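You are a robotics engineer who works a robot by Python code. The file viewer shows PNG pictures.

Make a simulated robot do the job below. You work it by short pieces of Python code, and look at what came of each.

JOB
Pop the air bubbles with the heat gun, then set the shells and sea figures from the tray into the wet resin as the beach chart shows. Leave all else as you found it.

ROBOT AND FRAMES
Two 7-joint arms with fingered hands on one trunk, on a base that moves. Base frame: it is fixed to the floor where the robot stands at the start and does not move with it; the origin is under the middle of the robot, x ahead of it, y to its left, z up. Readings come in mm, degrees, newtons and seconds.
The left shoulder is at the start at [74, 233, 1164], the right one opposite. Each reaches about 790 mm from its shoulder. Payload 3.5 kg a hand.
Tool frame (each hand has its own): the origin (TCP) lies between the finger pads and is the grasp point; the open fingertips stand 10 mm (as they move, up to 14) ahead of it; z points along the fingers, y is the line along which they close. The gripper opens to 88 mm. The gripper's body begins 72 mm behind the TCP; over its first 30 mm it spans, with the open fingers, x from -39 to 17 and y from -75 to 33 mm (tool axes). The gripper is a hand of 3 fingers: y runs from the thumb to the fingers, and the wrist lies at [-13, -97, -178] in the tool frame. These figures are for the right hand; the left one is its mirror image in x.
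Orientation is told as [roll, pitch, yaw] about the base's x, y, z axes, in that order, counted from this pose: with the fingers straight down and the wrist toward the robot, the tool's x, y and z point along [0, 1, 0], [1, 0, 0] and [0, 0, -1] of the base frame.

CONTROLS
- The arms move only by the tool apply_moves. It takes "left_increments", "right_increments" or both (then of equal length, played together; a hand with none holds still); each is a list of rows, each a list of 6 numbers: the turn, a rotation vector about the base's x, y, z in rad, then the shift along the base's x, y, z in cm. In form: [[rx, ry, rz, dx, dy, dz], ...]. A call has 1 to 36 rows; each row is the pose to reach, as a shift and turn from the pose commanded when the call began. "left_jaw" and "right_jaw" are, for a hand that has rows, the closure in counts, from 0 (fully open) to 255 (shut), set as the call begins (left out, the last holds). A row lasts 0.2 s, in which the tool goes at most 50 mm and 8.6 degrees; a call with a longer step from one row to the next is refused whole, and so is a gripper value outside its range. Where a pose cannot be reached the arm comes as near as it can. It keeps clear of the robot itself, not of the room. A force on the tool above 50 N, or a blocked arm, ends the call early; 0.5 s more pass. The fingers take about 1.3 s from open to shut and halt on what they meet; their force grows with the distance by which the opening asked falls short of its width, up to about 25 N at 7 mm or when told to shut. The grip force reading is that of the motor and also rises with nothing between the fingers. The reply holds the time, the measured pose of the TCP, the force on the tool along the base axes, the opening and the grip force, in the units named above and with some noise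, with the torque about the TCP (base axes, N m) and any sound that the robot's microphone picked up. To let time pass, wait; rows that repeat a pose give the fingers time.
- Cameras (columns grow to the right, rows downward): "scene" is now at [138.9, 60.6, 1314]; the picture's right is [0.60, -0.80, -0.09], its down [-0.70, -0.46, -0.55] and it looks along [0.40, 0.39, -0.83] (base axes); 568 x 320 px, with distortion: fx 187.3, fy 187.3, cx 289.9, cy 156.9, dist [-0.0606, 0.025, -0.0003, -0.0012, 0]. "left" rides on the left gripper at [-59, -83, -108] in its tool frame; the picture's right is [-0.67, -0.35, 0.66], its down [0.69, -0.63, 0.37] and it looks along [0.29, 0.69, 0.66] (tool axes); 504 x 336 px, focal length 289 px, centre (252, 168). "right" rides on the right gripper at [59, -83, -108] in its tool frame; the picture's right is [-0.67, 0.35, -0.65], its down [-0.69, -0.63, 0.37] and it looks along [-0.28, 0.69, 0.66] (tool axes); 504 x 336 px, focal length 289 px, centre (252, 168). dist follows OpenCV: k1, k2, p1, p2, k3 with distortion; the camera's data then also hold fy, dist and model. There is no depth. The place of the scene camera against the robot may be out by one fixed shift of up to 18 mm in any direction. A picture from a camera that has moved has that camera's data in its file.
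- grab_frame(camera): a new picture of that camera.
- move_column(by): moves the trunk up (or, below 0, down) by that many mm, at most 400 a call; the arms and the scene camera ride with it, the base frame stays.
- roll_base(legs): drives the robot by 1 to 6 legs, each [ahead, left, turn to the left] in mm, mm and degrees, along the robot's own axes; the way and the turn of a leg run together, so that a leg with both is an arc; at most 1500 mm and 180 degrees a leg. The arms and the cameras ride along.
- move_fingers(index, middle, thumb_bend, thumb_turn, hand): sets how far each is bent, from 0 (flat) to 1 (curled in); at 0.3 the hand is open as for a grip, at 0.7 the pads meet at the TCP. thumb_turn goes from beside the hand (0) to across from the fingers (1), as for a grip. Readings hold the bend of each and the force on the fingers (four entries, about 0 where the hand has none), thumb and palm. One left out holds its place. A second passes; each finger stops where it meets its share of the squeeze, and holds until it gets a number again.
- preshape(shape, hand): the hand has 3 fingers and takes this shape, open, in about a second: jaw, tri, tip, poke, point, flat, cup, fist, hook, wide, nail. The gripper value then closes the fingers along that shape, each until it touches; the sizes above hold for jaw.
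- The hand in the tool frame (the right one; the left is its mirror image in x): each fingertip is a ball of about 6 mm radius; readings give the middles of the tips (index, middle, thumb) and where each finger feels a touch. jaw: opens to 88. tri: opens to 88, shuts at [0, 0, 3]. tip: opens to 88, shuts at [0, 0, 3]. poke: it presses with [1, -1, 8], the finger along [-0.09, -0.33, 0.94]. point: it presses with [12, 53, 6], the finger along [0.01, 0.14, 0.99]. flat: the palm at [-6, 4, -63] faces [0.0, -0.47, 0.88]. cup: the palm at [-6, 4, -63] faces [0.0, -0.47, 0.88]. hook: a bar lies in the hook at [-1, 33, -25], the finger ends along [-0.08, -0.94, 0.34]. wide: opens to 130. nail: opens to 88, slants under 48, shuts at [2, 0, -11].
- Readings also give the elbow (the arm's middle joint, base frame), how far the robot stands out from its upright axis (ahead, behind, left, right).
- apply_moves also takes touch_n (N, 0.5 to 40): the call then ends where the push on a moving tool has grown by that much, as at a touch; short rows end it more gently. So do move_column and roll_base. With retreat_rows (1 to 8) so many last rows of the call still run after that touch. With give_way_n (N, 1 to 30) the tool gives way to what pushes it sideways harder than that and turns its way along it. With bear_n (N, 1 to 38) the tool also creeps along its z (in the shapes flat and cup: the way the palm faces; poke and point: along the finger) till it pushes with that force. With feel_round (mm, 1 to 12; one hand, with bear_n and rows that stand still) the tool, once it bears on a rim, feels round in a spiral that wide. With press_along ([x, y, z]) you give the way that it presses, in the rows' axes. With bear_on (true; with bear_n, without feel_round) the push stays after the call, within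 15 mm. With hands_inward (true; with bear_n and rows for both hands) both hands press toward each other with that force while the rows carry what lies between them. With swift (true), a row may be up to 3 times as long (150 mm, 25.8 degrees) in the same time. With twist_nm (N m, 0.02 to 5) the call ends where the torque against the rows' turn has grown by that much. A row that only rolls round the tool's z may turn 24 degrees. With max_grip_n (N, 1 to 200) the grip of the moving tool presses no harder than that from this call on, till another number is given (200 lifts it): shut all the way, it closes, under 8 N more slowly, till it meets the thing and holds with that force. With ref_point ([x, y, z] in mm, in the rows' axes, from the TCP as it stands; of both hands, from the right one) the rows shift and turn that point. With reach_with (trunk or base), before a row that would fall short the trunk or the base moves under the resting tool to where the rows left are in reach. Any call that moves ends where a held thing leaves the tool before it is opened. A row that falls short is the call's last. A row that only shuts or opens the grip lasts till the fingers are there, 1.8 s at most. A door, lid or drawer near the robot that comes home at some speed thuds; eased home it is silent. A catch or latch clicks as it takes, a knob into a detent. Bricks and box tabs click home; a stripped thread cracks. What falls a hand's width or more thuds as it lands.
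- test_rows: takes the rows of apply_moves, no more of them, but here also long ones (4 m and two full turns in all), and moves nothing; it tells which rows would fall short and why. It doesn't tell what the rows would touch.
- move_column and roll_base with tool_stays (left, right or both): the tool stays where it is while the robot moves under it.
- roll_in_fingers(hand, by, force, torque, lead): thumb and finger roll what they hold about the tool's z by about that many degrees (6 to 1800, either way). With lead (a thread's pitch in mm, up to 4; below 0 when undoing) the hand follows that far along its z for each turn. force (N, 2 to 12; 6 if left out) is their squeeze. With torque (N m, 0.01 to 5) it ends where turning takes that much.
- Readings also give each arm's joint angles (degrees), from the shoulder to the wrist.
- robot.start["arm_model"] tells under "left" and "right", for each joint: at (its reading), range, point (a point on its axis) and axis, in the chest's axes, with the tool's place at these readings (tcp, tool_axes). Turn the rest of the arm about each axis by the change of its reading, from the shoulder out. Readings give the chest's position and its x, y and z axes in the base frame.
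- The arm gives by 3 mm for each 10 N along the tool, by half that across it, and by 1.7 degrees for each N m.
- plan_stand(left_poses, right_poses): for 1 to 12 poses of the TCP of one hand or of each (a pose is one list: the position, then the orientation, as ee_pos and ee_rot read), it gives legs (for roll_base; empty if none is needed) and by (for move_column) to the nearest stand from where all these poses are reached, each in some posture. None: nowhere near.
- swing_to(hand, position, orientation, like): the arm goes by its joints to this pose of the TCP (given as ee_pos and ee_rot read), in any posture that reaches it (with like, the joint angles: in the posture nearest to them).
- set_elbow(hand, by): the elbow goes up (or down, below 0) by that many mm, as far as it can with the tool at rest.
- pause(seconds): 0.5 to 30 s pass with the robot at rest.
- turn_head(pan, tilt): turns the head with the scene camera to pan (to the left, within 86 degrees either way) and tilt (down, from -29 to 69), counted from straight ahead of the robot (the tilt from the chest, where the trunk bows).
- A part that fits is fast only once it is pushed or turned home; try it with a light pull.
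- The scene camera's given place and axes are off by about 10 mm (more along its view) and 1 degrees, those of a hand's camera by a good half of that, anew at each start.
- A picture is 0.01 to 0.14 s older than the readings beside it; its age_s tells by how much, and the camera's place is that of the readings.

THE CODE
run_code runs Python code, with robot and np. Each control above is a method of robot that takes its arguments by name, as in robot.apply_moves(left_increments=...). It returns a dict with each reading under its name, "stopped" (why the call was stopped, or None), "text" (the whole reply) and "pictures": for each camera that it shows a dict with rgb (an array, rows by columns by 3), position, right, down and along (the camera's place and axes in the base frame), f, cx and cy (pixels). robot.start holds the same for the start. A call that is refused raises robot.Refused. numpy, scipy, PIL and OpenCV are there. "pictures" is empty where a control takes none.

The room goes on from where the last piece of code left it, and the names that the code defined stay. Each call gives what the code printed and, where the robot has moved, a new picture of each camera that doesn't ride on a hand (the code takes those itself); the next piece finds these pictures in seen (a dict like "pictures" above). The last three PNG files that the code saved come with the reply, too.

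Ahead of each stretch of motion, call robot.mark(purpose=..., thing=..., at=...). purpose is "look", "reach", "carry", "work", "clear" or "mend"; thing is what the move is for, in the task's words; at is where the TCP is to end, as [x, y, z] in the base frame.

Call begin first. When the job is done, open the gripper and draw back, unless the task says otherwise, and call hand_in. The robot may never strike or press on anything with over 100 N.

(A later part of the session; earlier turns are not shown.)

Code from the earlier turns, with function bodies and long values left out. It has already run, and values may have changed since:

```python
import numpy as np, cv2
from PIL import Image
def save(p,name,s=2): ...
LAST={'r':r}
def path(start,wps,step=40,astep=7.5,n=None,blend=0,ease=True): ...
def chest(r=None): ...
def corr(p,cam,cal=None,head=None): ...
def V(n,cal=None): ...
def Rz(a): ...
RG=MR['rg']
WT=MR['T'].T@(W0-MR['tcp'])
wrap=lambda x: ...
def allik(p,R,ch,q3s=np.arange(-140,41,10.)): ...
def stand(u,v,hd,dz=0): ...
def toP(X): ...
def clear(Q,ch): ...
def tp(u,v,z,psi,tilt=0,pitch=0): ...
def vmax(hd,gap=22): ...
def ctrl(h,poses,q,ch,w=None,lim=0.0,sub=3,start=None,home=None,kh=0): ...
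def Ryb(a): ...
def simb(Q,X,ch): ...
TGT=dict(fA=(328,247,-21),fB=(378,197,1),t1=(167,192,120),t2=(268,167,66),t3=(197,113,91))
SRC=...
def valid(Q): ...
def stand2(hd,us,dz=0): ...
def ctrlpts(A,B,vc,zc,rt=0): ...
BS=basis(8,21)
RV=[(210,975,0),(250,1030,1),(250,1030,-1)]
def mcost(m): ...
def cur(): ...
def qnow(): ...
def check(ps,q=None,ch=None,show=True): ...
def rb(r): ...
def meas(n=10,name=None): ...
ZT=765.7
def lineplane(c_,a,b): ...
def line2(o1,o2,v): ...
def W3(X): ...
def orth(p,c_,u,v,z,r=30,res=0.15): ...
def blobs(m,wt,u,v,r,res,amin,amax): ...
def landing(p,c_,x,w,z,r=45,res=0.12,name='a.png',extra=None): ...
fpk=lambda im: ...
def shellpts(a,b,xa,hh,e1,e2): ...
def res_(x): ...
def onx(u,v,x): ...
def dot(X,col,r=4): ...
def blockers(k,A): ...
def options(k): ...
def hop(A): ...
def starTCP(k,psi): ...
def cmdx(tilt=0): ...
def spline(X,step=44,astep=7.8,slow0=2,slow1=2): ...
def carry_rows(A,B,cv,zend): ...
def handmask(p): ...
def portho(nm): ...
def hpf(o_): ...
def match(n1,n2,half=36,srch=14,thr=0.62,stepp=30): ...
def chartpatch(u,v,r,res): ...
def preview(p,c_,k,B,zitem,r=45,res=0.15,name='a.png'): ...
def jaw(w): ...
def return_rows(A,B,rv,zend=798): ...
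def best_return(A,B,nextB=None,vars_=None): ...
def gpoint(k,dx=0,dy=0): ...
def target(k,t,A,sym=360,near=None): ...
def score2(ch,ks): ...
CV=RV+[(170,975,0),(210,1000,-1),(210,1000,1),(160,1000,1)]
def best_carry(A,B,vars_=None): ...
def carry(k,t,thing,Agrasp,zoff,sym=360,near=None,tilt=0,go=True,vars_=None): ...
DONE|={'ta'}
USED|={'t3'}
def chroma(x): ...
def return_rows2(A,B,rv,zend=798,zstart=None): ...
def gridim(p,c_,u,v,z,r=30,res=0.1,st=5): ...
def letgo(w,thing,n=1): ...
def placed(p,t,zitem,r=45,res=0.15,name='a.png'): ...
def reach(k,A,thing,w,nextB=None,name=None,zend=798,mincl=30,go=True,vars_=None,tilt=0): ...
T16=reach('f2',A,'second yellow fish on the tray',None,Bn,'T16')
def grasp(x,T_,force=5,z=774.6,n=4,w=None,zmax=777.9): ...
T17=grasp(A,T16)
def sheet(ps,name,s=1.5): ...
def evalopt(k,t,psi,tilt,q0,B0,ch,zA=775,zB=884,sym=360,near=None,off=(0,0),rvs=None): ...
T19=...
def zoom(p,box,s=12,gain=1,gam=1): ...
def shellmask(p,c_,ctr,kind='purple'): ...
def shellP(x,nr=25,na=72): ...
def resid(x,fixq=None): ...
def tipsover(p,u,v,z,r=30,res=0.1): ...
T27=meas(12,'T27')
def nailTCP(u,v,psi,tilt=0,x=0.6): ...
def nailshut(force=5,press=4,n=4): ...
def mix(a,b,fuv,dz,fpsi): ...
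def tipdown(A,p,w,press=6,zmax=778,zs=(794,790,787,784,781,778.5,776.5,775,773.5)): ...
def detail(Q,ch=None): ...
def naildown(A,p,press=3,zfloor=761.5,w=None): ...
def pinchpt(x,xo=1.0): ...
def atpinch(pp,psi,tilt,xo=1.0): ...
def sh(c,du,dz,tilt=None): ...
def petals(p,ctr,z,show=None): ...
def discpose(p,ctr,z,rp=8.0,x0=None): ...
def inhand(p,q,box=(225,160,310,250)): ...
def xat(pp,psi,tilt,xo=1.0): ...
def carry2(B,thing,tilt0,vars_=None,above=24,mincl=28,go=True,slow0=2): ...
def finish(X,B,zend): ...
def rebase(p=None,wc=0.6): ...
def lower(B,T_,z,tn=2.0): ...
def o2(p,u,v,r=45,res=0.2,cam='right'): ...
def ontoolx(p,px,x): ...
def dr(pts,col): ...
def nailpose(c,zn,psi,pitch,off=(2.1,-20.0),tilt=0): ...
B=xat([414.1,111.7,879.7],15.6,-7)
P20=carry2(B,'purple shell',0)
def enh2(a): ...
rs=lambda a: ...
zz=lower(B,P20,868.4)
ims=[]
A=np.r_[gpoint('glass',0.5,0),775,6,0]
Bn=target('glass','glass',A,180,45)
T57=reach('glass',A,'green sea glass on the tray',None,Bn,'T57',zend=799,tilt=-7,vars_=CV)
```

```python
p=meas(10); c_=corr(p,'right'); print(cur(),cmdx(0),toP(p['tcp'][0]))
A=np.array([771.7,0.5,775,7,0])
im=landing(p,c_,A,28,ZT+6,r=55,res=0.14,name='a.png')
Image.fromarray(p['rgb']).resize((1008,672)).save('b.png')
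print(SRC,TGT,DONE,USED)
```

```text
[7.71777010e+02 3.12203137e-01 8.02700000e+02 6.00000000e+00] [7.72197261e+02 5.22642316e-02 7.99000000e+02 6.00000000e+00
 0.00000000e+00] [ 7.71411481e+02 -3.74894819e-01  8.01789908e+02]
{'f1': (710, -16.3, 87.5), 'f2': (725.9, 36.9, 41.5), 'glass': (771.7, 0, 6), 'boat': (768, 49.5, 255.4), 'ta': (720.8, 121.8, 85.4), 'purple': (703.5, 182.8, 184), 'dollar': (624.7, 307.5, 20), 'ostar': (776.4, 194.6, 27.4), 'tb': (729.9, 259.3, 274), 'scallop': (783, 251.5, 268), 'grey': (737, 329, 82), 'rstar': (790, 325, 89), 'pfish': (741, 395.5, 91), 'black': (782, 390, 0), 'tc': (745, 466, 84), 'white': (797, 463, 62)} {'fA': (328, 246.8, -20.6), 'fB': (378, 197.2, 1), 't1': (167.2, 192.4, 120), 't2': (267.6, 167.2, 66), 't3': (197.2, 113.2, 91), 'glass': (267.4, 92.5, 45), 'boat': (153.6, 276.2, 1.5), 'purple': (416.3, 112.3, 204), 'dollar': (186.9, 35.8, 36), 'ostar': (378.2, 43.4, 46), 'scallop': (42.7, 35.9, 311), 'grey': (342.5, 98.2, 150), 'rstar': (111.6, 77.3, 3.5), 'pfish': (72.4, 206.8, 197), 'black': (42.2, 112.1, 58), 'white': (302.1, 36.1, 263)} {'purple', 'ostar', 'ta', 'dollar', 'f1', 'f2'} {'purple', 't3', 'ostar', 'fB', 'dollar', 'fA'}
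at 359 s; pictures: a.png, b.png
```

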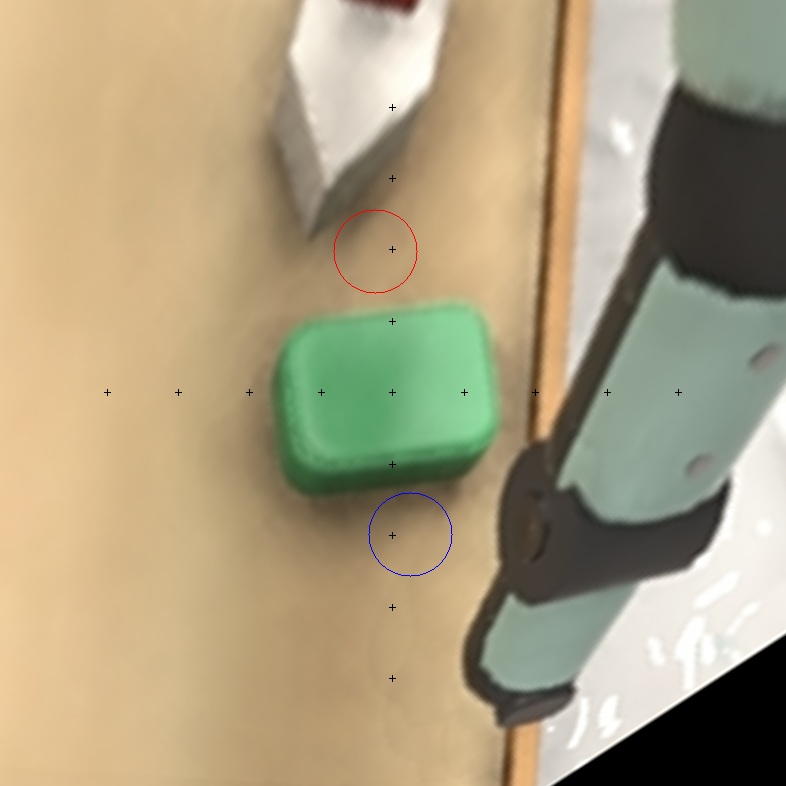

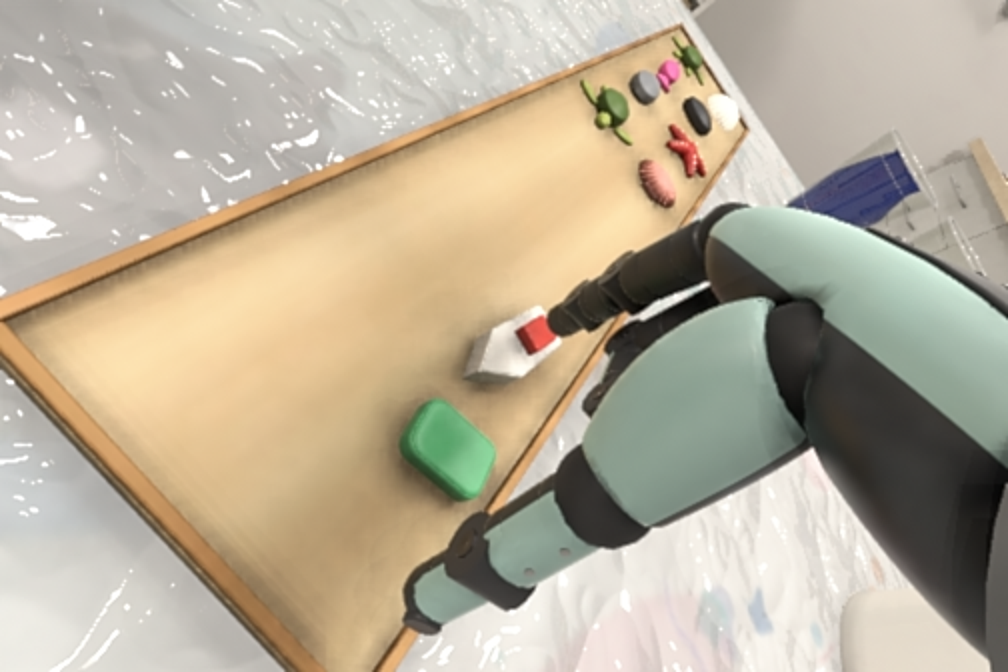

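```python
A=np.array([771.5,0.2,775,7,0])
robot.mark(purpose='reach',thing='green sea glass',at=tp(*A)[0].round().tolist())
ok=tipdown(A,p,28,press=0,zs=(797,794.5,792,789,785,781,778,776,774.6))
if ok:
    G=nailshut(force=5,press=0); G['x']=np.r_[0.5*(toP(G['tcp'][0])+cur()[:3]),cur()[3],0]; print(G['x'])
    Image.fromarray(G['rgb']).resize((1008,672)).save('b.png')
    Image.fromarray(tipsover(G,771,0,ZT+7)).save('a.png')
```

```text
resync right
t 361.4 stopped in row 9 (right hand): the force on the tool changed by as much as was asked; the commanded pose now lies on the row's line, as far along as the tool got at [772.2   2.  776.4   7. ] rot [-0.1, -0.1, 17.7] F [0.6, -0.2, 0.8] w 28.6 g 0.1 ff [0.4, 0.1, 0.0, 0.1, 0.2, 0.1] 
  tips [0.2, 19.1, 3.4] [0.4, -21.2, 2.2] q [ 39. 102. -82. 112.   5. -14.  98.]
  >> right_touch: [[1.5, 20.7, 9.7], -, -]
t 363.3 None at [771.7   1.9 776.7   6.9] rot [-0.1, -0.2, 17.6] F [0.7, -0.5, 2.6] w 18.3 g 5.0 ff [7.4, 0.1, 0.1, 0.0, 5.0, 0.0] 
  tips [-0.2, 15.1, 3.1] [-0.4, -14.0, 1.5] q [ 39. 102. -82. 112.   5. -14.  98.]
  >> right_touch: [[1.8, 12.4, 6.1], -, [0.1, -10.2, 2.0]]
['right_mean force: [0.26, 0.02, 1.42]', 'right_bend: [0.61, 1.0, 0.61, 1.0]']
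[770.4   1.8 775.1]
[771.04557627   1.85420684 775.88174898   6.9          0.        ]
[array([768.8,  16.9,   6.3]), array([772.5, -12. ,   7.8])]
at 363 s; pictures: scene, b.png, a.png
```

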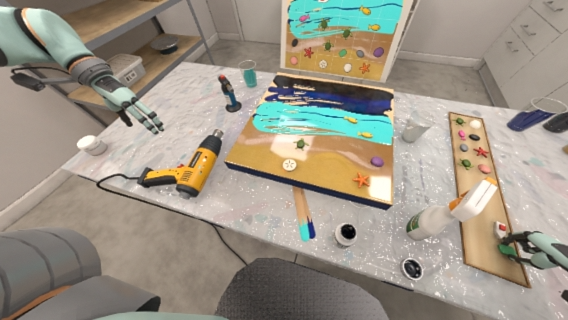

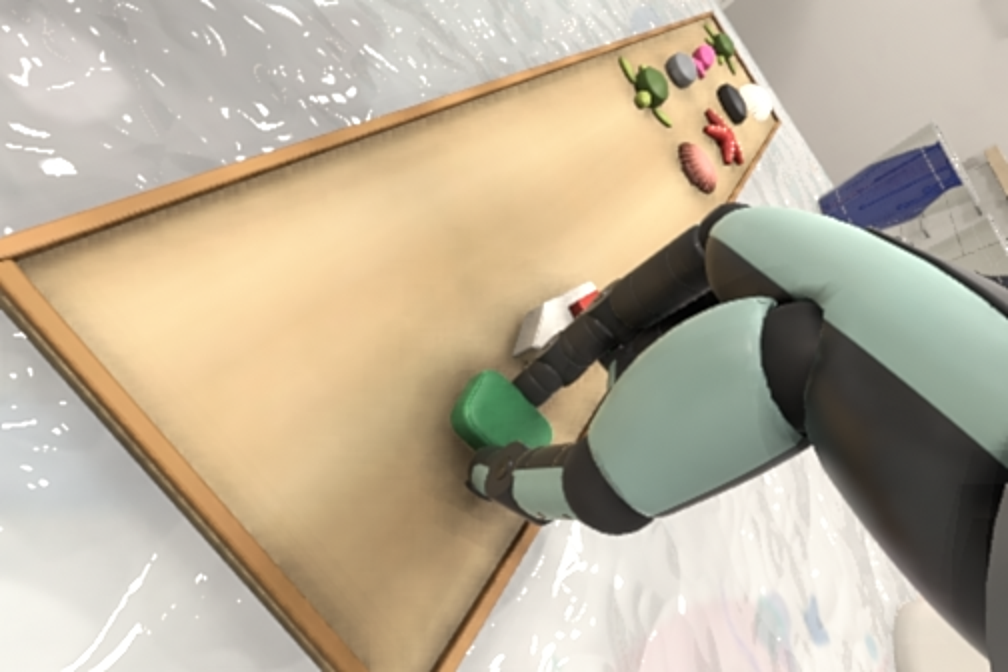

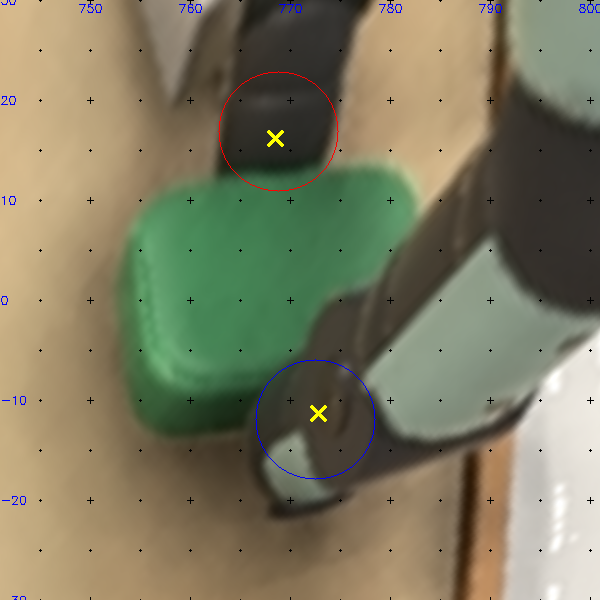

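```python
SRC['glass']=(769.5,2.0,8)
B,T59=carry('glass','glass','green sea glass',G['x'],13,sym=180,near=45)
if T59 is not None:
    preview(T59,corr(T59,'right'),'glass',B,7); Image.fromarray(T59['rgb']).resize((1008,672)).save('b.png')
```

```text
(160, 1000, 1) c 26 cl 59 mar 31
n 20 err 0.2 cl {'bottle': 64} mar 26 q4 dq 31 end [ 90.  38. -83. 107.  72. -64.  74.]
every row is in reach [268.7  93.3 884.2  44.    0. ]
t 368.4 None at [265.8  92.1 906.8  44. ] rot [-0.2, -0.3, 54.7] F [-0.2, 0.3, -0.8] w 18.2 g 4.8 ff [4.8, 0.0, 0.0, 0.0, 4.8, 0.0] 
  tips [-0.2, 15.1, 3.1] [-0.4, -14.0, 1.5] q [ 89.  38. -81. 108.  72. -67.  74.]
  >> right_touch: [[-0.2, 11.1, 2.9], -, [0.3, -10.9, 1.8]]
at 368 s; pictures: scene, a.png, b.png
```

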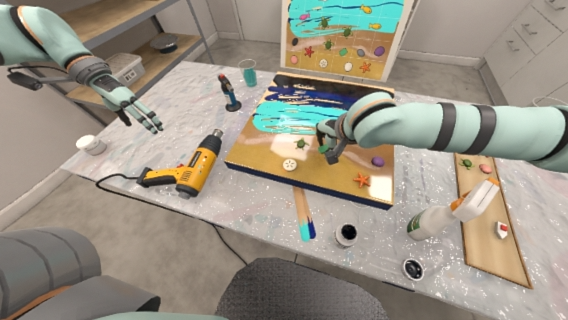

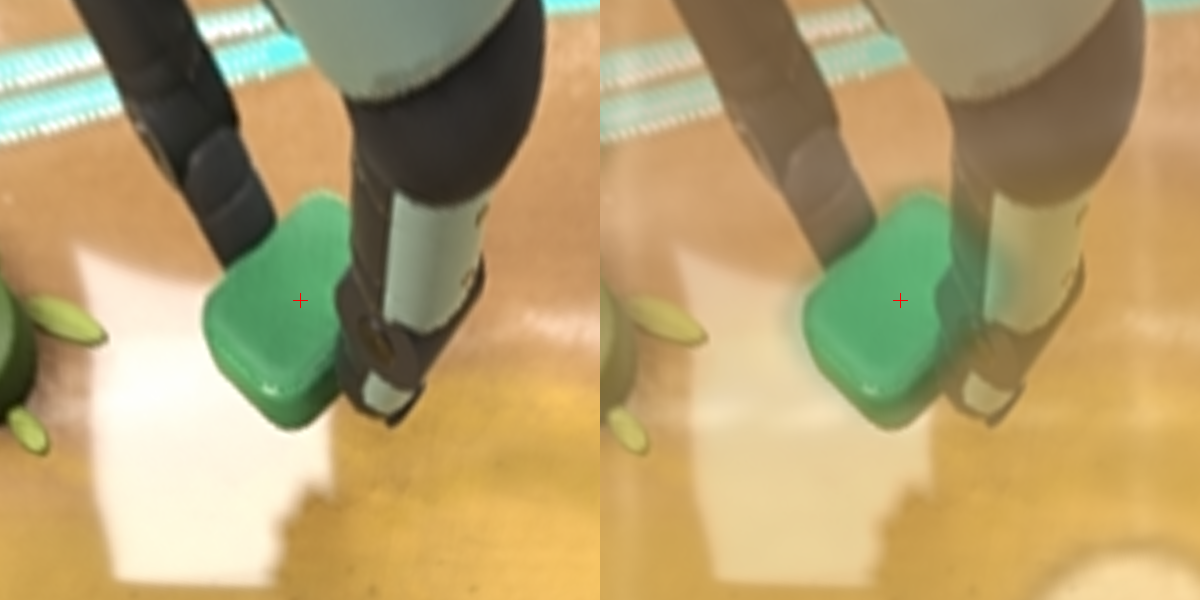

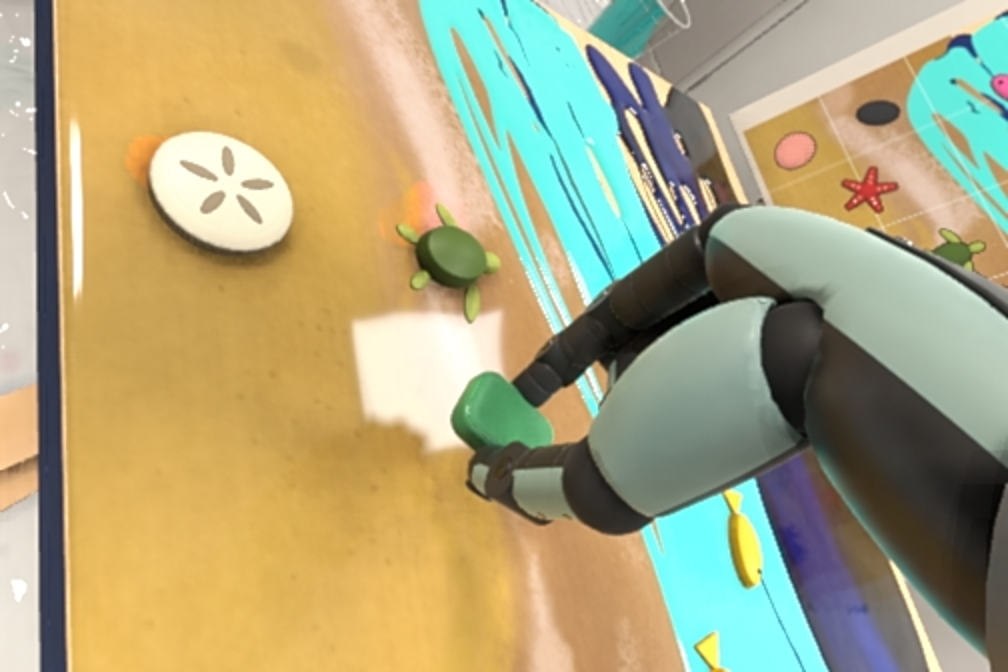

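```python
z=lower(B,T59,884.0)
if 882.5<z<885.2:
    T60=letgo(28,'green sea glass'); placed(T60,'glass',7); Image.fromarray(T60['rgb']).resize((1008,672)).save('b.png')
```

```text
t 369.8 None at [268.6  92.1 885.5  43.9] rot [-0.2, 0.0, 54.6] F [0.5, 0.3, 0.3] w 18.2 g 5.0 ff [4.9, 0.0, 0.0, 0.1, 4.7, 0.0] 
  tips [-0.2, 15.1, 3.1] [-0.4, -14.0, 1.5] q [ 86.  38. -82. 108.  68. -66.  74.]
  >> right_touch: [[0.1, 10.8, 3.1], -, [0.0, -11.3, 2.1]]
z 884.3 [269.5  90.7 883.5]
t 371.2 None at [268.5  92.2 885.8  44. ] rot [-0.3, -0.3, 54.7] F [0.3, 0.4, 0.1] w 26.7 g 0.0 ff [0.1, 0.0, 0.0, 0.0, 0.0, 0.0] 
  tips [-0.8, 20.3, 3.8] [-0.5, -20.0, 2.8] q [ 86.  38. -82. 108.  68. -66.  74.]
at 371 s; pictures: scene, a.png, b.png
```

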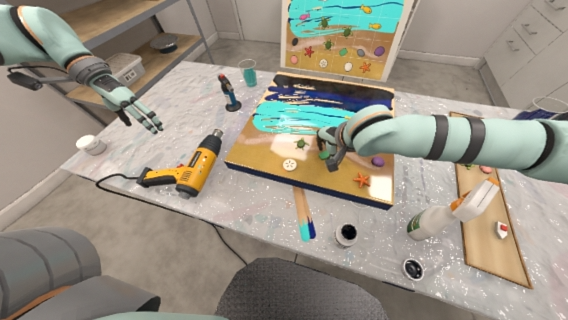

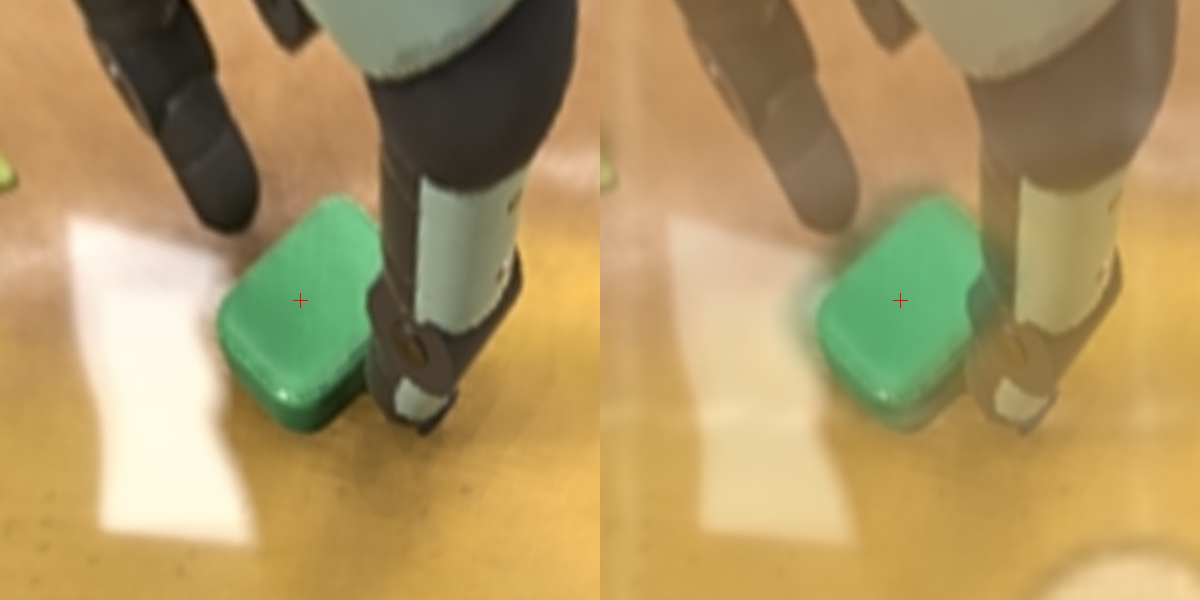

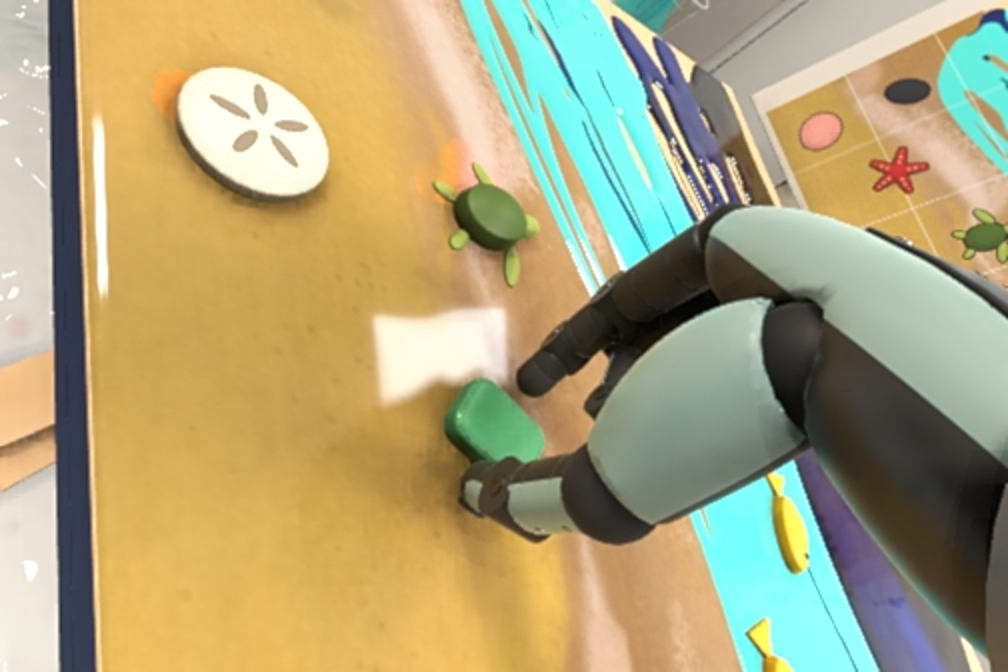

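```python
DONE.add('glass'); USED.add('glass')
print(chest(), stand(313,-376,0.1,0))
ch=chest()
for ti in (0,-8,-15,-20):
  for psi in (-14.6,):
    A=np.array([770,56.5,785,psi,ti]); B0=cmdx(0)
    for rv in CV:
        Qe,m=simb(qnow()[None],(BS@ctrlpts(A[None],B0[None],*rv))[:,::-1],ch)
        print(ti,rv,round(mcost(m)[0]),round(m['cl'][0]),round(m['mar'][0]),Qe[0].round())
for sB in [(500,-408,42,-50),(470,-408,42,-50),(500,-408,50,-50),(500,-408,42,0),(440,-405,35,-30)]:
    chB=stand(*sB)
    for ti in (0,-8,-15,-20):
        p_,R_=tp(146.5,276,893,91.5,ti); d=np.linalg.norm(chB[1].T@(p_+R_@WT-chB[0])-[45,-232,25]); Q=allik(p_,R_,chB); Q=Q[valid(Q)] if len(Q) else Q
        print(sB,ti,round(d),len(Q),(Q[len(Q)//2].round(),clear(Q,chB).max().round()) if len(Q) else '')
```

```text
(array([ 240.9, -232. , 1142.7]), array([[ 0.9714, -0.1876,  0.1455],
       [ 0.1853,  0.9822,  0.0294],
       [-0.1485, -0.0016,  0.9889]])) (array([ 241.06650337, -233.1247052 , 1139.5       ]), array([[ 0.97124279, -0.18738131,  0.14688666],
       [ 0.18527447,  0.98228725,  0.02802013],
       [-0.14953534,  0.        ,  0.98875638]]))
0 (210, 975, 0) 17 56 35 [ 50.  95. -84. 110.  34. -37. 101.]
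0 (250, 1030, 1) 19 58 34 [ 54.  95. -88. 110.  33. -36. 103.]
0 (250, 1030, -1) 19 58 35 [ 49.  95. -83. 110.  34. -37. 101.]
0 (170, 975, 0) 18 50 34 [ 52.  95. -85. 110.  34. -37. 102.]
0 (210, 1000, -1) 18 58 35 [ 49.  95. -82. 110.  35. -37. 101.]
0 (210, 1000, 1) 17 58 34 [ 54.  95. -88. 110.  33. -36. 103.]
0 (160, 1000, 1) 16 58 31 [ 55.  95. -90. 110.  32. -36. 104.]
-8 (210, 975, 0) 26 41 33 [ 55.  93. -87. 112.  37. -49. 102.]
-8 (250, 1030, 1) 26 43 32 [ 58.  93. -92. 112.  36. -49. 103.]
-8 (250, 1030, -1) 26 43 32 [ 53.  93. -85. 112.  37. -49. 101.]
-8 (170, 975, 0) 24 42 32 [ 55.  93. -88. 112.  37. -49. 102.]
-8 (210, 1000, -1) 24 43 32 [ 52.  93. -84. 112.  38. -49. 101.]
-8 (210, 1000, 1) 25 42 32 [ 58.  93. -91. 112.  36. -49. 103.]
-8 (160, 1000, 1) 24 42 30 [ 60.  93. -93. 112.  36. -48. 104.]
-15 (210, 975, 0) 42 28 31 [ 58.  90. -89. 114.  40. -60. 103.]
-15 (250, 1030, 1) 38 32 31 [ 62.  90. -95. 114.  39. -59. 105.]
-15 (250, 1030, -1) 38 32 31 [ 55.  90. -87. 114.  40. -60. 102.]
-15 (170, 975, 0) 40 29 30 [ 58.  90. -90. 114.  40. -60. 103.]
-15 (210, 1000, -1) 37 32 31 [ 55.  90. -86. 114.  40. -60. 102.]
-15 (210, 1000, 1) 43 28 31 [ 62.  90. -95. 114.  39. -59. 105.]
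-15 (160, 1000, 1) 43 27 29 [ 63.  90. -96. 114.  39. -59. 105.]
-20 (210, 975, 0) 10000 20 31 [ 60.  88. -91. 114.  41. -67. 104.]
-20 (250, 1030, 1) 10000 25 30 [ 65.  88. -97. 114.  41. -67. 106.]
-20 (250, 1030, -1) 10000 25 30 [ 57.  88. -88. 114.  42. -68. 103.]
-20 (170, 975, 0) 10000 21 29 [ 60.  88. -92. 114.  41. -67. 104.]
-20 (210, 1000, -1) 10000 25 30 [ 56.  88. -87. 114.  42. -68. 103.]
-20 (210, 1000, 1) 10000 18 30 [ 64.  88. -97. 114.  41. -67. 106.]
-20 (160, 1000, 1) 10000 17 28 [ 65.  88. -98. 114.  41. -66. 106.]
(500, -408, 42, -50) 0 606 0 
(500, -408, 42, -50) -8 587 30 (array([ 101.,   40., -100.,   36.,  150.,  -54.,  -34.]), np.float64(52.0))
(500, -408, 42, -50) -15 570 31 (array([ 106.,   44., -110.,   48.,  144.,  -40.,  -32.]), np.float64(50.0))
(500, -408, 42, -50) -20 558 33 (array([ 111.,   44., -120.,   54.,  142.,  -30.,  -32.]), np.float64(49.0))
(470, -408, 42, -50) 0 589 30 (array([ 110.,   37., -140.,   34., -156.,  -59.,  -51.]), np.float64(52.0))
(470, -408, 42, -50) -8 568 31 (array([ 106.,   48., -110.,   49.,  155.,  -46.,  -37.]), np.float64(52.0))
(470, -408, 42, -50) -15 551 33 (array([ 111.,   49., -120.,   58.,  150.,  -33.,  -37.]), np.float64(50.0))
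(470, -408, 42, -50) -20 539 33 (array([ 112.,   50., -120.,   64.,  135.,  -27.,  -28.]), np.float64(49.0))
(500, -408, 50, -50) 0 577 31 (array([ 79.,  20.,  40.,  43., 157., 109.,  87.]), np.float64(52.0))
(500, -408, 50, -50) -8 556 31 (array([ 104.,   58., -110.,   56.,  149.,  -43.,  -33.]), np.float64(52.0))
(500, -408, 50, -50) -15 539 34 (array([ 110.,   59., -120.,   64.,  143.,  -31.,  -31.]), np.float64(50.0))
(500, -408, 50, -50) -20 528 34 (array([ 111.,   60., -120.,   69.,  126.,  -27.,  -20.]), np.float64(49.0))
(500, -408, 42, 0) 0 634 0 
(500, -408, 42, 0) -8 614 0 
(500, -408, 42, 0) -15 598 30 (array([  92.,   30., -100.,   24.,  148.,  -47.,  -44.]), np.float64(50.0))
(500, -408, 42, 0) -20 587 32 (array([  96.,   34., -110.,   37.,  144.,  -35.,  -40.]), np.float64(49.0))
(440, -405, 35, -30) 0 607 0 
(440, -405, 35, -30) -8 586 30 (array([  99.,   36., -100.,   37.,  152.,  -53.,  -39.]), np.float64(52.0))
(440, -405, 35, -30) -15 569 32 (array([ 104.,   39., -110.,   49.,  147.,  -38.,  -39.]), np.float64(50.0))
(440, -405, 35, -30) -20 557 32 (array([ 104.,   41., -110.,   55.,  133.,  -32.,  -32.]), np.float64(49.0))
at 371 s; pictures: none, as the robot has not moved
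```

```python
import time
print(RG.T)
def opts2(k):
    u,v,h_=SRC[k]; out=[]; TT=[0,-12,12,-22,22,-30,30]
    if k in('scallop','white'):
        for vl in (200,280):
            out.append((k,(700+0.079*(vl-180)+5,vl,763,-4.5,0),(TGT[k][0],TGT[k][1],868,-4.5+TGT[k][2]-184,-7)))
        return out
    tg=['t1','t2'] if k in('tb','tc') else [k]
    sym={'grey':180,'black':180,'rstar':72}.get(k,360); gs=[36*i for i in range(10)] if k=='rstar' else [0,180]
    if k=='rstar': TT=[0,-12,12]
    for t in tg:
        for g_ in gs:
            a=wrap(h_+g_); d0=wrap(TGT[t][2]-h_)
            for d in sorted({d0+sym*i for i in range(-6,7) if abs(d0+sym*i)<=(215 if sym>=180 else 80)}):
                for ti in TT: out.append((t,(u,v,775,a,ti),(TGT[t][0],TGT[t][1],884,a+d,ti)))
    return out
def score3(ch,ks,dmax=598):
    Qs=[];Xs=[];Is=[]
    for k in ks:
        cache={}
        for t,A_,B_ in opts2(k):
            p,R=tp(*B_)
            if np.linalg.norm(ch[1].T@(p+R@WT-ch[0])-[45,-232,25])>dmax: continue
            if A_ not in cache:
                p,R=tp(*A_); Q=allik(p,R,ch,np.arange(-130,-9,20.)) if np.linalg.norm(ch[1].T@(p+R@WT-ch[0])-[45,-232,25])<dmax+3 else []
                Q=Q[valid(Q)] if len(Q) else Q; cache[A_]=Q[clear(Q,ch)>22] if len(Q) else Q
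            Q=cache[A_]
            for vi,vr in enumerate(RV if len(Q) else []):
                Qs.append(Q); Xs.append(np.repeat(BS@ctrlpts(np.array([A_],float),np.array([B_],float),*vr),len(Q),0)); Is+=[(k,t,A_,B_,vi)]*len(Q)
    res={}
    if Qs:
        Q=np.concatenate(Qs); Qe,m=simb(Q,np.concatenate(Xs),ch); c=mcost(m)
        for j in np.nonzero(c<70)[0]:
            k,t,A_,B_,vi=Is[j]; cc=c[j]+0.15*abs(A_[4])
            key=(k if t==k else k+t)+('+' if Q[j,5]>0 else '-')
            if key not in res or res[key][0]>cc: res[key]=(round(cc),round(A_[3]),round(B_[3]),A_[4])
    return res
KS=['tb','tc','grey','rstar','black','pfish','scallop','white']
t0=time.time()
for hd,us,dz in [(42,600,-50),(42,640,-50),(42,680,-50),(42,640,-100),(55,640,-50),(55,680,-50),(55,640,-100),(30,640,-100)]:
    s=stand2(hd,us,dz); r=score3(stand(*s),KS); print(np.round(s),us,' '.join('%s%s'%(k,v) for k,v in sorted(r.items())).replace(', ',','),round(time.time()-t0))
```

```text
[[ -66.  -23. -147.    2. -164. -164. -172.]
 [ 170.  147.  147.  144.  164.  164.  172.]]
[ 495. -408.   42.  -50.] 600 black+(23,0,58,-12) black-(22,0,58,0) grey+(14,82,150,0) grey-(25,-98,-30,30) pfish+(20,-89,17,0) pfish-(20,-89,17,0) rstar+(20,-55,4,0) rstar-(20,-55,4,0) scallop-(29,-4,122,0) tbt1+(29,94,300,12) tbt2+(21,94,246,0) white+(24,-4,74,0) white-(23,-4,74,0) 3
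[ 535. -408.   42.  -50.] 640 black+(22,0,58,0) black-(21,0,58,0) grey+(14,82,150,0) grey-(21,-98,-30,22) pfish+(22,-89,17,12) pfish-(25,-89,17,12) rstar+(20,-19,40,0) rstar-(20,-19,40,0) scallop-(28,-4,122,0) tbt1+(32,94,300,22) tbt2+(21,-86,66,0) white+(22,-4,74,0) white-(22,-4,74,0) 5
[ 575. -408.   42.  -50.] 680 grey+(14,82,150,0) grey-(19,-98,-30,22) pfish+(35,-89,17,30) rstar+(20,17,4,0) rstar-(20,17,76,0) tbt2+(21,-86,66,0) white+(22,-4,74,0) white-(21,-4,74,0) 6
[ 552. -408.   42. -100.] 640 black+(47,0,58,-12) black-(30,0,58,-30) grey+(14,82,150,0) grey-(20,-98,-30,22) pfish+(48,-89,17,12) pfish-(50,-89,17,12) rstar+(23,125,112,-12) rstar-(25,-55,4,-12) tbt1+(41,94,300,22) tbt2+(27,-86,66,0) tct1+(38,84,120,-30) white+(23,-4,74,0) white-(22,-4,74,0) 9
[ 589. -407.   55.  -50.] 640 black+(29,0,58,-12) black-(26,0,58,-22) grey+(14,82,150,0) grey-(19,-98,-30,22) pfish+(26,-89,17,12) pfish-(28,-89,17,12) rstar+(23,125,112,-12) rstar-(23,-55,4,-12) scallop-(52,-4,122,0) tbt1+(33,-86,-240,0) tbt2+(21,-86,66,0) tct1+(33,-96,-60,22) white-(34,-4,74,0) 12
[ 629. -407.   55.  -50.] 680 grey+(14,82,150,0) grey-(19,-98,-30,22) pfish+(37,-89,17,30) rstar+(21,-55,4,0) rstar-(21,-55,4,0) tbt2+(21,-86,66,0) white-(25,-4,74,0) 14
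[ 610. -407.   55. -100.] 640 black-(56,0,58,-30) grey+(21,-98,-210,0) tbt2+(28,-86,66,0) 17
[ 502. -408.   30. -100.] 640 black+(31,0,58,-12) black-(24,0,58,-12) grey+(14,82,150,0) grey-(22,-98,-30,30) pfish+(37,-89,17,12) pfish-(35,-89,17,12) rstar+(20,-55,4,0) rstar-(20,17,4,0) scallop-(37,-4,122,0) tbt1+(38,94,300,22) tbt2+(22,-86,66,0) white+(23,-4,74,0) white-(21,-4,74,0) 19
at 371 s; pictures: none, as the robot has not moved
```

```python
def boatok(ch):
    out=[]
    for ti in (0,-8,-15):
        p_,R_=tp(146.5,276,893,91.5,ti); out.append(round(np.linalg.norm(ch[1].T@(p_+R_@WT-ch[0])-[45,-232,25])))
    return out
t0=time.time()
for hd in (46,52,58,65):
  for us in (590,620):
    for dz in (-30,-55,-75):
        s=stand2(hd,us,dz); ch_=stand(*s); r=score3(ch_,KS)
        print(np.round(s).astype(int),us,boatok(ch_),' '.join('%s%s'%(k,v if k[0]=='t' or k[0]=='s' else v[0]) for k,v in sorted(r.items())).replace(', ',','))
print(time.time()-t0)
```

```text
[ 494 -408   46  -30] 590 [598, 578, 561] black+23 black-23 grey+14 grey-26 pfish+20 pfish-20 rstar+20 rstar-20 scallop-(32,-4,122,0) tbt1+(21,-86,-240,0) tbt2+(21,-86,66,0) white-27
[ 503 -408   46  -55] 590 [591, 571, 554] black+24 black-24 grey+14 grey-27 pfish+20 pfish-20 rstar+23 rstar-21 scallop-(40,-4,122,0) tbt1+(30,94,300,12) tbt2+(21,-86,66,0) white+30 white-28
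[ 510 -408   46  -75] 590 [586, 566, 549] black+28 black-26 grey+15 grey-27 pfish+24 pfish-21 rstar+26 rstar-22 scallop-(44,-4,122,0) tbt2+(22,-86,66,0) white+48 white-36
[ 524 -408   46  -30] 620 [616, 597, 580] black+23 black-21 grey+14 grey-22 pfish+22 pfish-25 rstar+20 rstar-20 scallop-(29,-4,122,0) tbt1+(21,-86,-240,0) tbt2+(21,-86,66,0) white-23
[ 533 -408   46  -55] 620 [609, 590, 573] black+23 black-23 grey+14 grey-22 pfish+21 pfish-22 rstar+20 rstar-20 scallop-(33,-4,122,0) tbt1+(29,94,300,12) tbt2+(21,-86,66,0) white+25 white-24
[ 540 -408   46  -75] 620 [605, 585, 569] black+30 black-26 grey+14 grey-21 pfish+26 pfish-23 rstar+26 rstar-22 scallop-(42,-4,122,0) tbt1+(35,94,300,22) tbt2+(21,-86,66,0) white+28 white-26
[ 519 -408   52  -30] 590 [591, 571, 554] black+26 black-26 grey+14 grey-27 pfish+20 pfish-20 rstar+20 rstar-23 scallop-(41,-4,122,0) tbt1+(21,-86,-240,0) tbt2+(21,-86,66,0)
[ 529 -408   52  -55] 590 [584, 564, 547] black+34 black-28 grey+14 grey-26 pfish+20 pfish-21 rstar+25 rstar-23 tbt2+(22,-86,66,0)
[ 536 -408   52  -75] 590 [580, 560, 543] black-34 grey+18 grey-28 pfish+29 pfish-23 rstar-27 tbt2+(23,-86,66,0)
[ 549 -408   52  -30] 620 [609, 590, 574] black+25 black-24 grey+14 grey-21 pfish+21 pfish-23 rstar+20 rstar-21 scallop-(35,-4,122,0) tbt1+(21,-86,-240,0) tbt2+(21,-86,66,0) white-29
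[ 559 -408   52  -55] 620 [603, 584, 567] black+28 black-26 grey+14 grey-20 pfish+21 pfish-23 rstar+25 rstar-23 tbt1+(36,94,300,22) tbt2+(21,-86,66,0) white-39
[ 566 -408   52  -75] 620 [599, 580, 563] black+44 black-30 grey+16 grey-20 pfish+30 pfish-24 rstar+29 rstar-26 tbt2+(21,-86,66,0)
[ 544 -406   58  -30] 590 [584, 564, 548] black-30 grey+14 grey-25 pfish+22 pfish-21 rstar+29 rstar-26 tbt1+(21,-86,-240,0) tbt2+(24,-86,66,0)
[ 555 -406   58  -55] 590 [578, 558, 542] black-37 grey+16 grey-25 pfish+23 pfish-23 rstar+47 rstar-32 tbt1+(29,-86,-240,0) tbt2+(24,-86,66,0)
[ 563 -406   58  -75] 590 [575, 555, 538] grey+17 grey-25 pfish+28 pfish-26 tbt2+(32,-86,66,12)
[ 574 -406   58  -30] 620 [603, 583, 567] black+33 black-27 grey+14 grey-20 pfish+21 pfish-23 rstar+20 rstar-23 tbt1+(21,-86,-240,0) tbt2+(21,-86,66,0) tct1+(30,-96,-60,22)
[ 585 -406   58  -55] 620 [597, 578, 562] black-30 grey+15 grey-20 pfish+25 pfish-23 rstar+40 rstar-26 tbt1+(36,-86,-240,0) tbt2+(23,-86,66,0)
[ 593 -406   58  -75] 620 [594, 575, 559] black-46 grey+22 grey-28 pfish+35 pfish-26 rstar-48 tbt2+(24,-86,66,0)
[ 574 -400   65  -30] 590 [577, 557, 541] grey+16 grey-24 pfish+23 pfish-21 rstar+35 tbt1+(21,-86,-240,0) tbt2+(27,-86,66,0)
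[ 585 -400   65  -55] 590 [572, 552, 536] grey+17 pfish+30 pfish-26 tbt1+(22,-86,-240,0) tbt2+(29,-86,66,0)
[ 594 -400   65  -75] 590 [569, 549, 533] grey+18 grey-23 pfish-48 tbt1+(35,-86,-240,0) tbt2+(36,-86,-294,12)
[ 604 -400   65  -30] 620 [596, 577, 561] black-33 grey+16 grey-20 pfish+22 pfish-26 rstar+29 rstar-31 tbt1+(21,-86,-240,0) tbt2+(24,-86,66,0) tct2+(33,-96,-114,22)
[ 615 -400   65  -55] 620 [591, 572, 556] grey+17 grey-24 pfish+26 pfish-28 tbt1+(25,-86,-240,0) tbt2+(25,-86,66,0)
[ 624 -400   65  -75] 620 [588, 569, 554] grey+20 grey-52 pfish+47 pfish-37 tbt2+(36,-86,66,12)
60.71025323867798
at 371 s; pictures: none, as the robot has not moved
```

```python
t0=time.time()
for hd in (49,52,55,58):
  for us in (632,648):
    for dz in (-10,-28,-45):
        s=stand2(hd,us,dz); ch_=stand(*s); r=score3(ch_,KS)
        print(np.round(s).astype(int),us,boatok(ch_),' '.join('%s%s'%(k,v if k[:2]=='tc' else v[0]) for k,v in sorted(r.items())).replace(', ',','))
print(time.time()-t0)
```

```text
[ 541 -408   49  -10] 632 [626, 607, 591] black+23 black-22 grey+14 grey-21 pfish+22 pfish-25 rstar+20 rstar-20 scallop-29 tbt1+21 tbt2+21 white-22
[ 548 -408   49  -28] 632 [621, 601, 585] black+22 black-21 grey+14 grey-20 pfish+22 pfish-25 rstar+20 rstar-20 scallop-29 tbt1+21 tbt2+21 white-24
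[ 554 -408   49  -45] 632 [616, 597, 581] black+23 black-23 grey+14 grey-20 pfish+22 pfish-25 rstar+21 rstar-21 scallop-32 tbt1+27 tbt2+21 white-25
[ 557 -408   49  -10] 648 [636, 617, 602] black+26 black-22 grey+14 grey-19 pfish+27 rstar+20 rstar-20 tbt2+21 white-22
[ 564 -408   49  -28] 648 [631, 612, 596] black+22 black-21 grey+14 grey-19 pfish+26 rstar+20 rstar-20 scallop-29 tbt2+21 white-22
[ 570 -408   49  -45] 648 [626, 608, 592] black+23 black-22 grey+14 grey-19 pfish+23 pfish-27 rstar+20 rstar-21 scallop-29 tbt1+26 tbt2+21 white-24
[ 553 -408   52  -10] 632 [623, 604, 588] black+23 black-23 grey+14 grey-20 pfish+22 pfish-25 rstar+20 rstar-20 scallop-30 tbt1+21 tbt2+21 white-24
[ 560 -408   52  -28] 632 [617, 598, 582] black+23 black-23 grey+14 grey-20 pfish+22 pfish-25 rstar+21 rstar-21 scallop-32 tbt1+21 tbt2+21 white-27
[ 567 -408   52  -45] 632 [613, 594, 578] black+25 black-24 grey+14 grey-20 pfish+24 pfish-26 rstar+21 rstar-21 scallop-39 tbt1+27 tbt2+21 white-28
[ 569 -408   52  -10] 648 [633, 614, 598] black+26 black-22 grey+14 grey-19 pfish+27 rstar+20 rstar-20 scallop-30 tbt2+21 white-22
[ 576 -408   52  -28] 648 [628, 609, 593] black+22 black-22 grey+14 grey-19 pfish+23 pfish-27 rstar+20 rstar-21 scallop-30 tbt1+32 tbt2+21 white-24
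[ 583 -408   52  -45] 648 [623, 605, 589] black+24 black-24 grey+14 grey-19 pfish+23 pfish-28 rstar+22 rstar-21 scallop-32 tbt1+27 tbt2+21 tct1+(30,-96,-60,22) white-26
[ 565 -407   55  -10] 632 [619, 600, 584] black+25 black-23 grey+14 grey-20 pfish+22 pfish-25 rstar+22 rstar-21 scallop-34 tbt1+21 tbt2+21 white-28
[ 572 -407   55  -28] 632 [614, 595, 579] black+26 black-25 grey+14 grey-19 pfish+22 pfish-26 rstar+20 rstar-22 scallop-37 tbt1+21 tbt2+21 white-31
[ 579 -407   55  -45] 632 [610, 591, 575] black+28 black-26 grey+14 grey-19 pfish+25 pfish-27 rstar+22 rstar-23 tbt1+26 tbt2+21 tct1+(32,-96,-60,22)
[ 581 -407   55  -10] 648 [630, 611, 595] black+24 black-22 grey+14 grey-19 pfish+27 rstar+20 rstar-21 scallop-32 tbt2+21 white-25
[ 588 -407   55  -28] 648 [625, 606, 590] black+26 black-24 grey+14 grey-19 pfish+23 pfish-27 rstar+22 rstar-21 scallop-33 tbt1+21 tbt2+21 white-28
[ 595 -407   55  -45] 648 [621, 602, 586] black+28 black-25 grey+14 grey-19 pfish+25 pfish-29 rstar+22 rstar-22 scallop-38 tbt1+27 tbt2+21 tct1+(31,-96,-60,22) tct2+(32,-96,-114,22) white-30
[ 577 -406   58  -10] 632 [616, 597, 581] black+26 black-25 grey+14 grey-19 pfish+22 pfish-26 rstar+22 rstar-23 tbt1+21 tbt2+21 white-32
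[ 585 -406   58  -28] 632 [611, 592, 576] black+30 black-26 grey+14 grey-19 pfish+22 pfish-27 rstar+20 rstar-23 tbt1+21 tbt2+21 tct1+(30,-96,-60,22) tct2+(27,-96,-114,22)
[ 592 -406   58  -45] 632 [607, 588, 572] black+33 black-27 grey+14 grey-19 pfish+24 pfish-28 rstar+24 rstar-23 tbt1+25 tbt2+21
[ 593 -406   58  -10] 648 [626, 607, 592] black+26 black-24 grey+14 grey-19 pfish+23 pfish-27 rstar+22 rstar-22 scallop-36 tbt1+21 tbt2+21 white-29
[ 601 -406   58  -28] 648 [621, 603, 587] black+27 black-26 grey+14 grey-19 pfish+23 pfish-28 rstar+27 rstar-23 scallop-39 tbt1+21 tbt2+21 tct1+(29,-96,-60,22) white-33
[ 608 -406   58  -45] 648 [618, 599, 584] black+30 black-26 grey+14 grey-19 pfish+26 pfish-30 rstar+27 rstar-23 tbt1+26 tbt2+21 tct1+(33,-96,-60,22)
45.98806691169739
at 371 s; pictures: none, as the robot has not moved
```

```python
print([ (h_,round(vmax(h_))) for h_ in (0,5,10,15,20,30,42,52)])
chA=chest()
def relpose(x,sB,sA=(313,-376,0.1)):
    """pose at stand A that rides into x at stand sB"""
    d=Rz(sA[2]-sB[2])[:2,:2]@(np.array(x[:2])-sB[:2]); return np.r_[d+sA[:2],x[2],x[3]+sA[2]-sB[2],x[4]]
for ti in (0,-8):
  A=np.array([770,56.5,785,-14.6,ti]); Qe,m=simb(qnow()[None],(BS@ctrlpts(A[None],cmdx(0)[None],160,1000,1))[:,::-1],chA); qA=Qe[0]
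  for sB in [(420,-408,30,-45),(440,-408,36,-45),(450,-408,42,-45),(480,-408,46,-45),(500,-408,52,-45)]:
    Bf=np.array([146.5,276,893,91.5,ti]); H=np.array([190,220,1020,80,ti]); C0=relpose(H,np.array(sB,float))
    X=np.array([A,A+[0,0,40,0,0],[770,110,930,-10,ti],[0.5*(770+C0[0])+30,0.5*(110+C0[1])+30,1020,10,ti],C0])
    ps=path(tp(*A),[tp(*x) for x in X[1:]],blend=40); Q=check(ps,qA,chA,show=False); cl1=clear(Q,chA).min(); q1=Q[-1]
    ch0=stand(*sB[:3],0); chB=stand(*sB); H2=H-[0,0,45,0,0]
    o=ctrl('right',[tp(*H2)],q1,chB,sub=3); ps2=path(tp(*H2),[tp(*(Bf+[0,0,30,0,0])),tp(*Bf)],blend=20); Q2=check(ps2,o[-1][0],chB,show=False)
    cls=[clear(q1,stand(313+(sB[0]-313)*f,-376-32*f,sB[2]*f,0))[0] for f in np.linspace(0,1,8)]
    p_,R_=tp(*Bf); print(ti,sB,C0.round(),'cl',round(cl1),round(min(cls)),round(clear(Q2,chB).min()),'d',round(np.linalg.norm(chB[1].T@(p_+R_@WT-chB[0])-[45,-232,25])),q1.round(),Q2[-1].round())
```

```text
[(0, -380), (5, -386), (10, -391), (15, -394), (20, -401), (30, -408), (42, -408), (52, -408)]
0 (420, -408, 30, -45) [ 427.  283. 1020.   50.    0.] cl 60 116 53 d 611 [ 94.  46. -71.  62. 122. -68.   2.] [ 97.  22. -63.  14. 132. -76. -37.]
0 (440, -408, 36, -45) [ 479.  279. 1020.   44.    0.] cl 61 118 52 d 597 [ 93.  54. -73.  68. 121. -66.   5.] [ 93.  31. -64.  23. 131. -75. -32.]
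0 (450, -408, 42, -45) [ 539.  265. 1020.   38.    0.] cl 61 119 49 d 580 [ 91.  64. -75.  75. 120. -63.   8.] [ 88.  46. -67.  42. 130. -70. -24.]
0 (480, -408, 46, -45) [ 562.  269. 1020.   34.    0.] cl 60 120 46 d 582 [ 91.  65. -75.  74. 119. -62.  10.] [ 88.  48. -67.  40. 130. -69. -24.]
0 (500, -408, 52, -45) [ 616.  255. 1020.   28.    0.] cl 60 122 47 d 572 [ 90.  73. -77.  77. 119. -60.  11.] [ 85.  57. -69.  47. 131. -66. -22.]
-8 (420, -408, 30, -45) [ 427.  283. 1020.   50.   -8.] cl 45 120 52 d 590 [ 95.  48. -73.  70. 111. -64.   6.] [ 93.  30. -64.  33. 121. -67. -31.]
-8 (440, -408, 36, -45) [ 479.  279. 1020.   44.   -8.] cl 45 122 48 d 577 [ 94.  56. -75.  74. 110. -62.  10.] [ 90.  40. -67.  44. 119. -64. -25.]
-8 (450, -408, 42, -45) [ 539.  265. 1020.   38.   -8.] cl 45 123 47 d 559 [ 93.  65. -77.  81. 109. -60.  14.] [ 88.  51. -69.  54. 119. -60. -20.]
-8 (480, -408, 46, -45) [ 562.  269. 1020.   34.   -8.] cl 45 123 45 d 562 [ 93.  66. -78.  80. 108. -60.  15.] [ 87.  53. -70.  53. 119. -60. -19.]
-8 (500, -408, 52, -45) [ 616.  255. 1020.   28.   -8.] cl 45 125 48 d 552 [ 92.  73. -79.  83. 107. -59.  18.] [ 85.  61. -72.  58. 119. -57. -17.]
at 371 s; pictures: none, as the robot has not moved
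```

```python
A=np.array([770,56.5,785,-14.6,0])
T61=reach('boat',A,'boat',None,name='T61',zend=810,vars_=[(160,1000,1),(210,975,0)])
c_=corr(T61,'right')
Image.fromarray(np.hstack([gridim(T61,c_,768,50,ZT+10,r=35,res=0.1),gridim(T61,c_,768,50,ZT+17,r=35,res=0.1)])).save('a.png')
Image.fromarray(T61['rgb']).resize((1008,672)).save('b.png')
```

```text
(160, 1000, 1) c 16 cl 58 mar 31
n 19 err 0.0 cl {'bottle': 57} mar 26 q4 dq 12 end [ 58.  98. -90. 113.  38. -37.  99.]
every row is in reach
t 376.0 None at [771.9  56.1 808.5 -14.3] rot [-0.2, 0.0, -3.6] F [0.4, -0.7, -0.2] w 27.2 g 0.0 ff [0.0, 0.1, 0.1, 0.0, 0.1, 0.0] 
  tips [-0.8, 20.3, 3.8] [-0.5, -20.0, 2.8] q [ 54.  98. -86. 113.  38. -36.  98.]
[772.4  56.4 808. ]
at 376 s; pictures: scene, a.png, b.png
```

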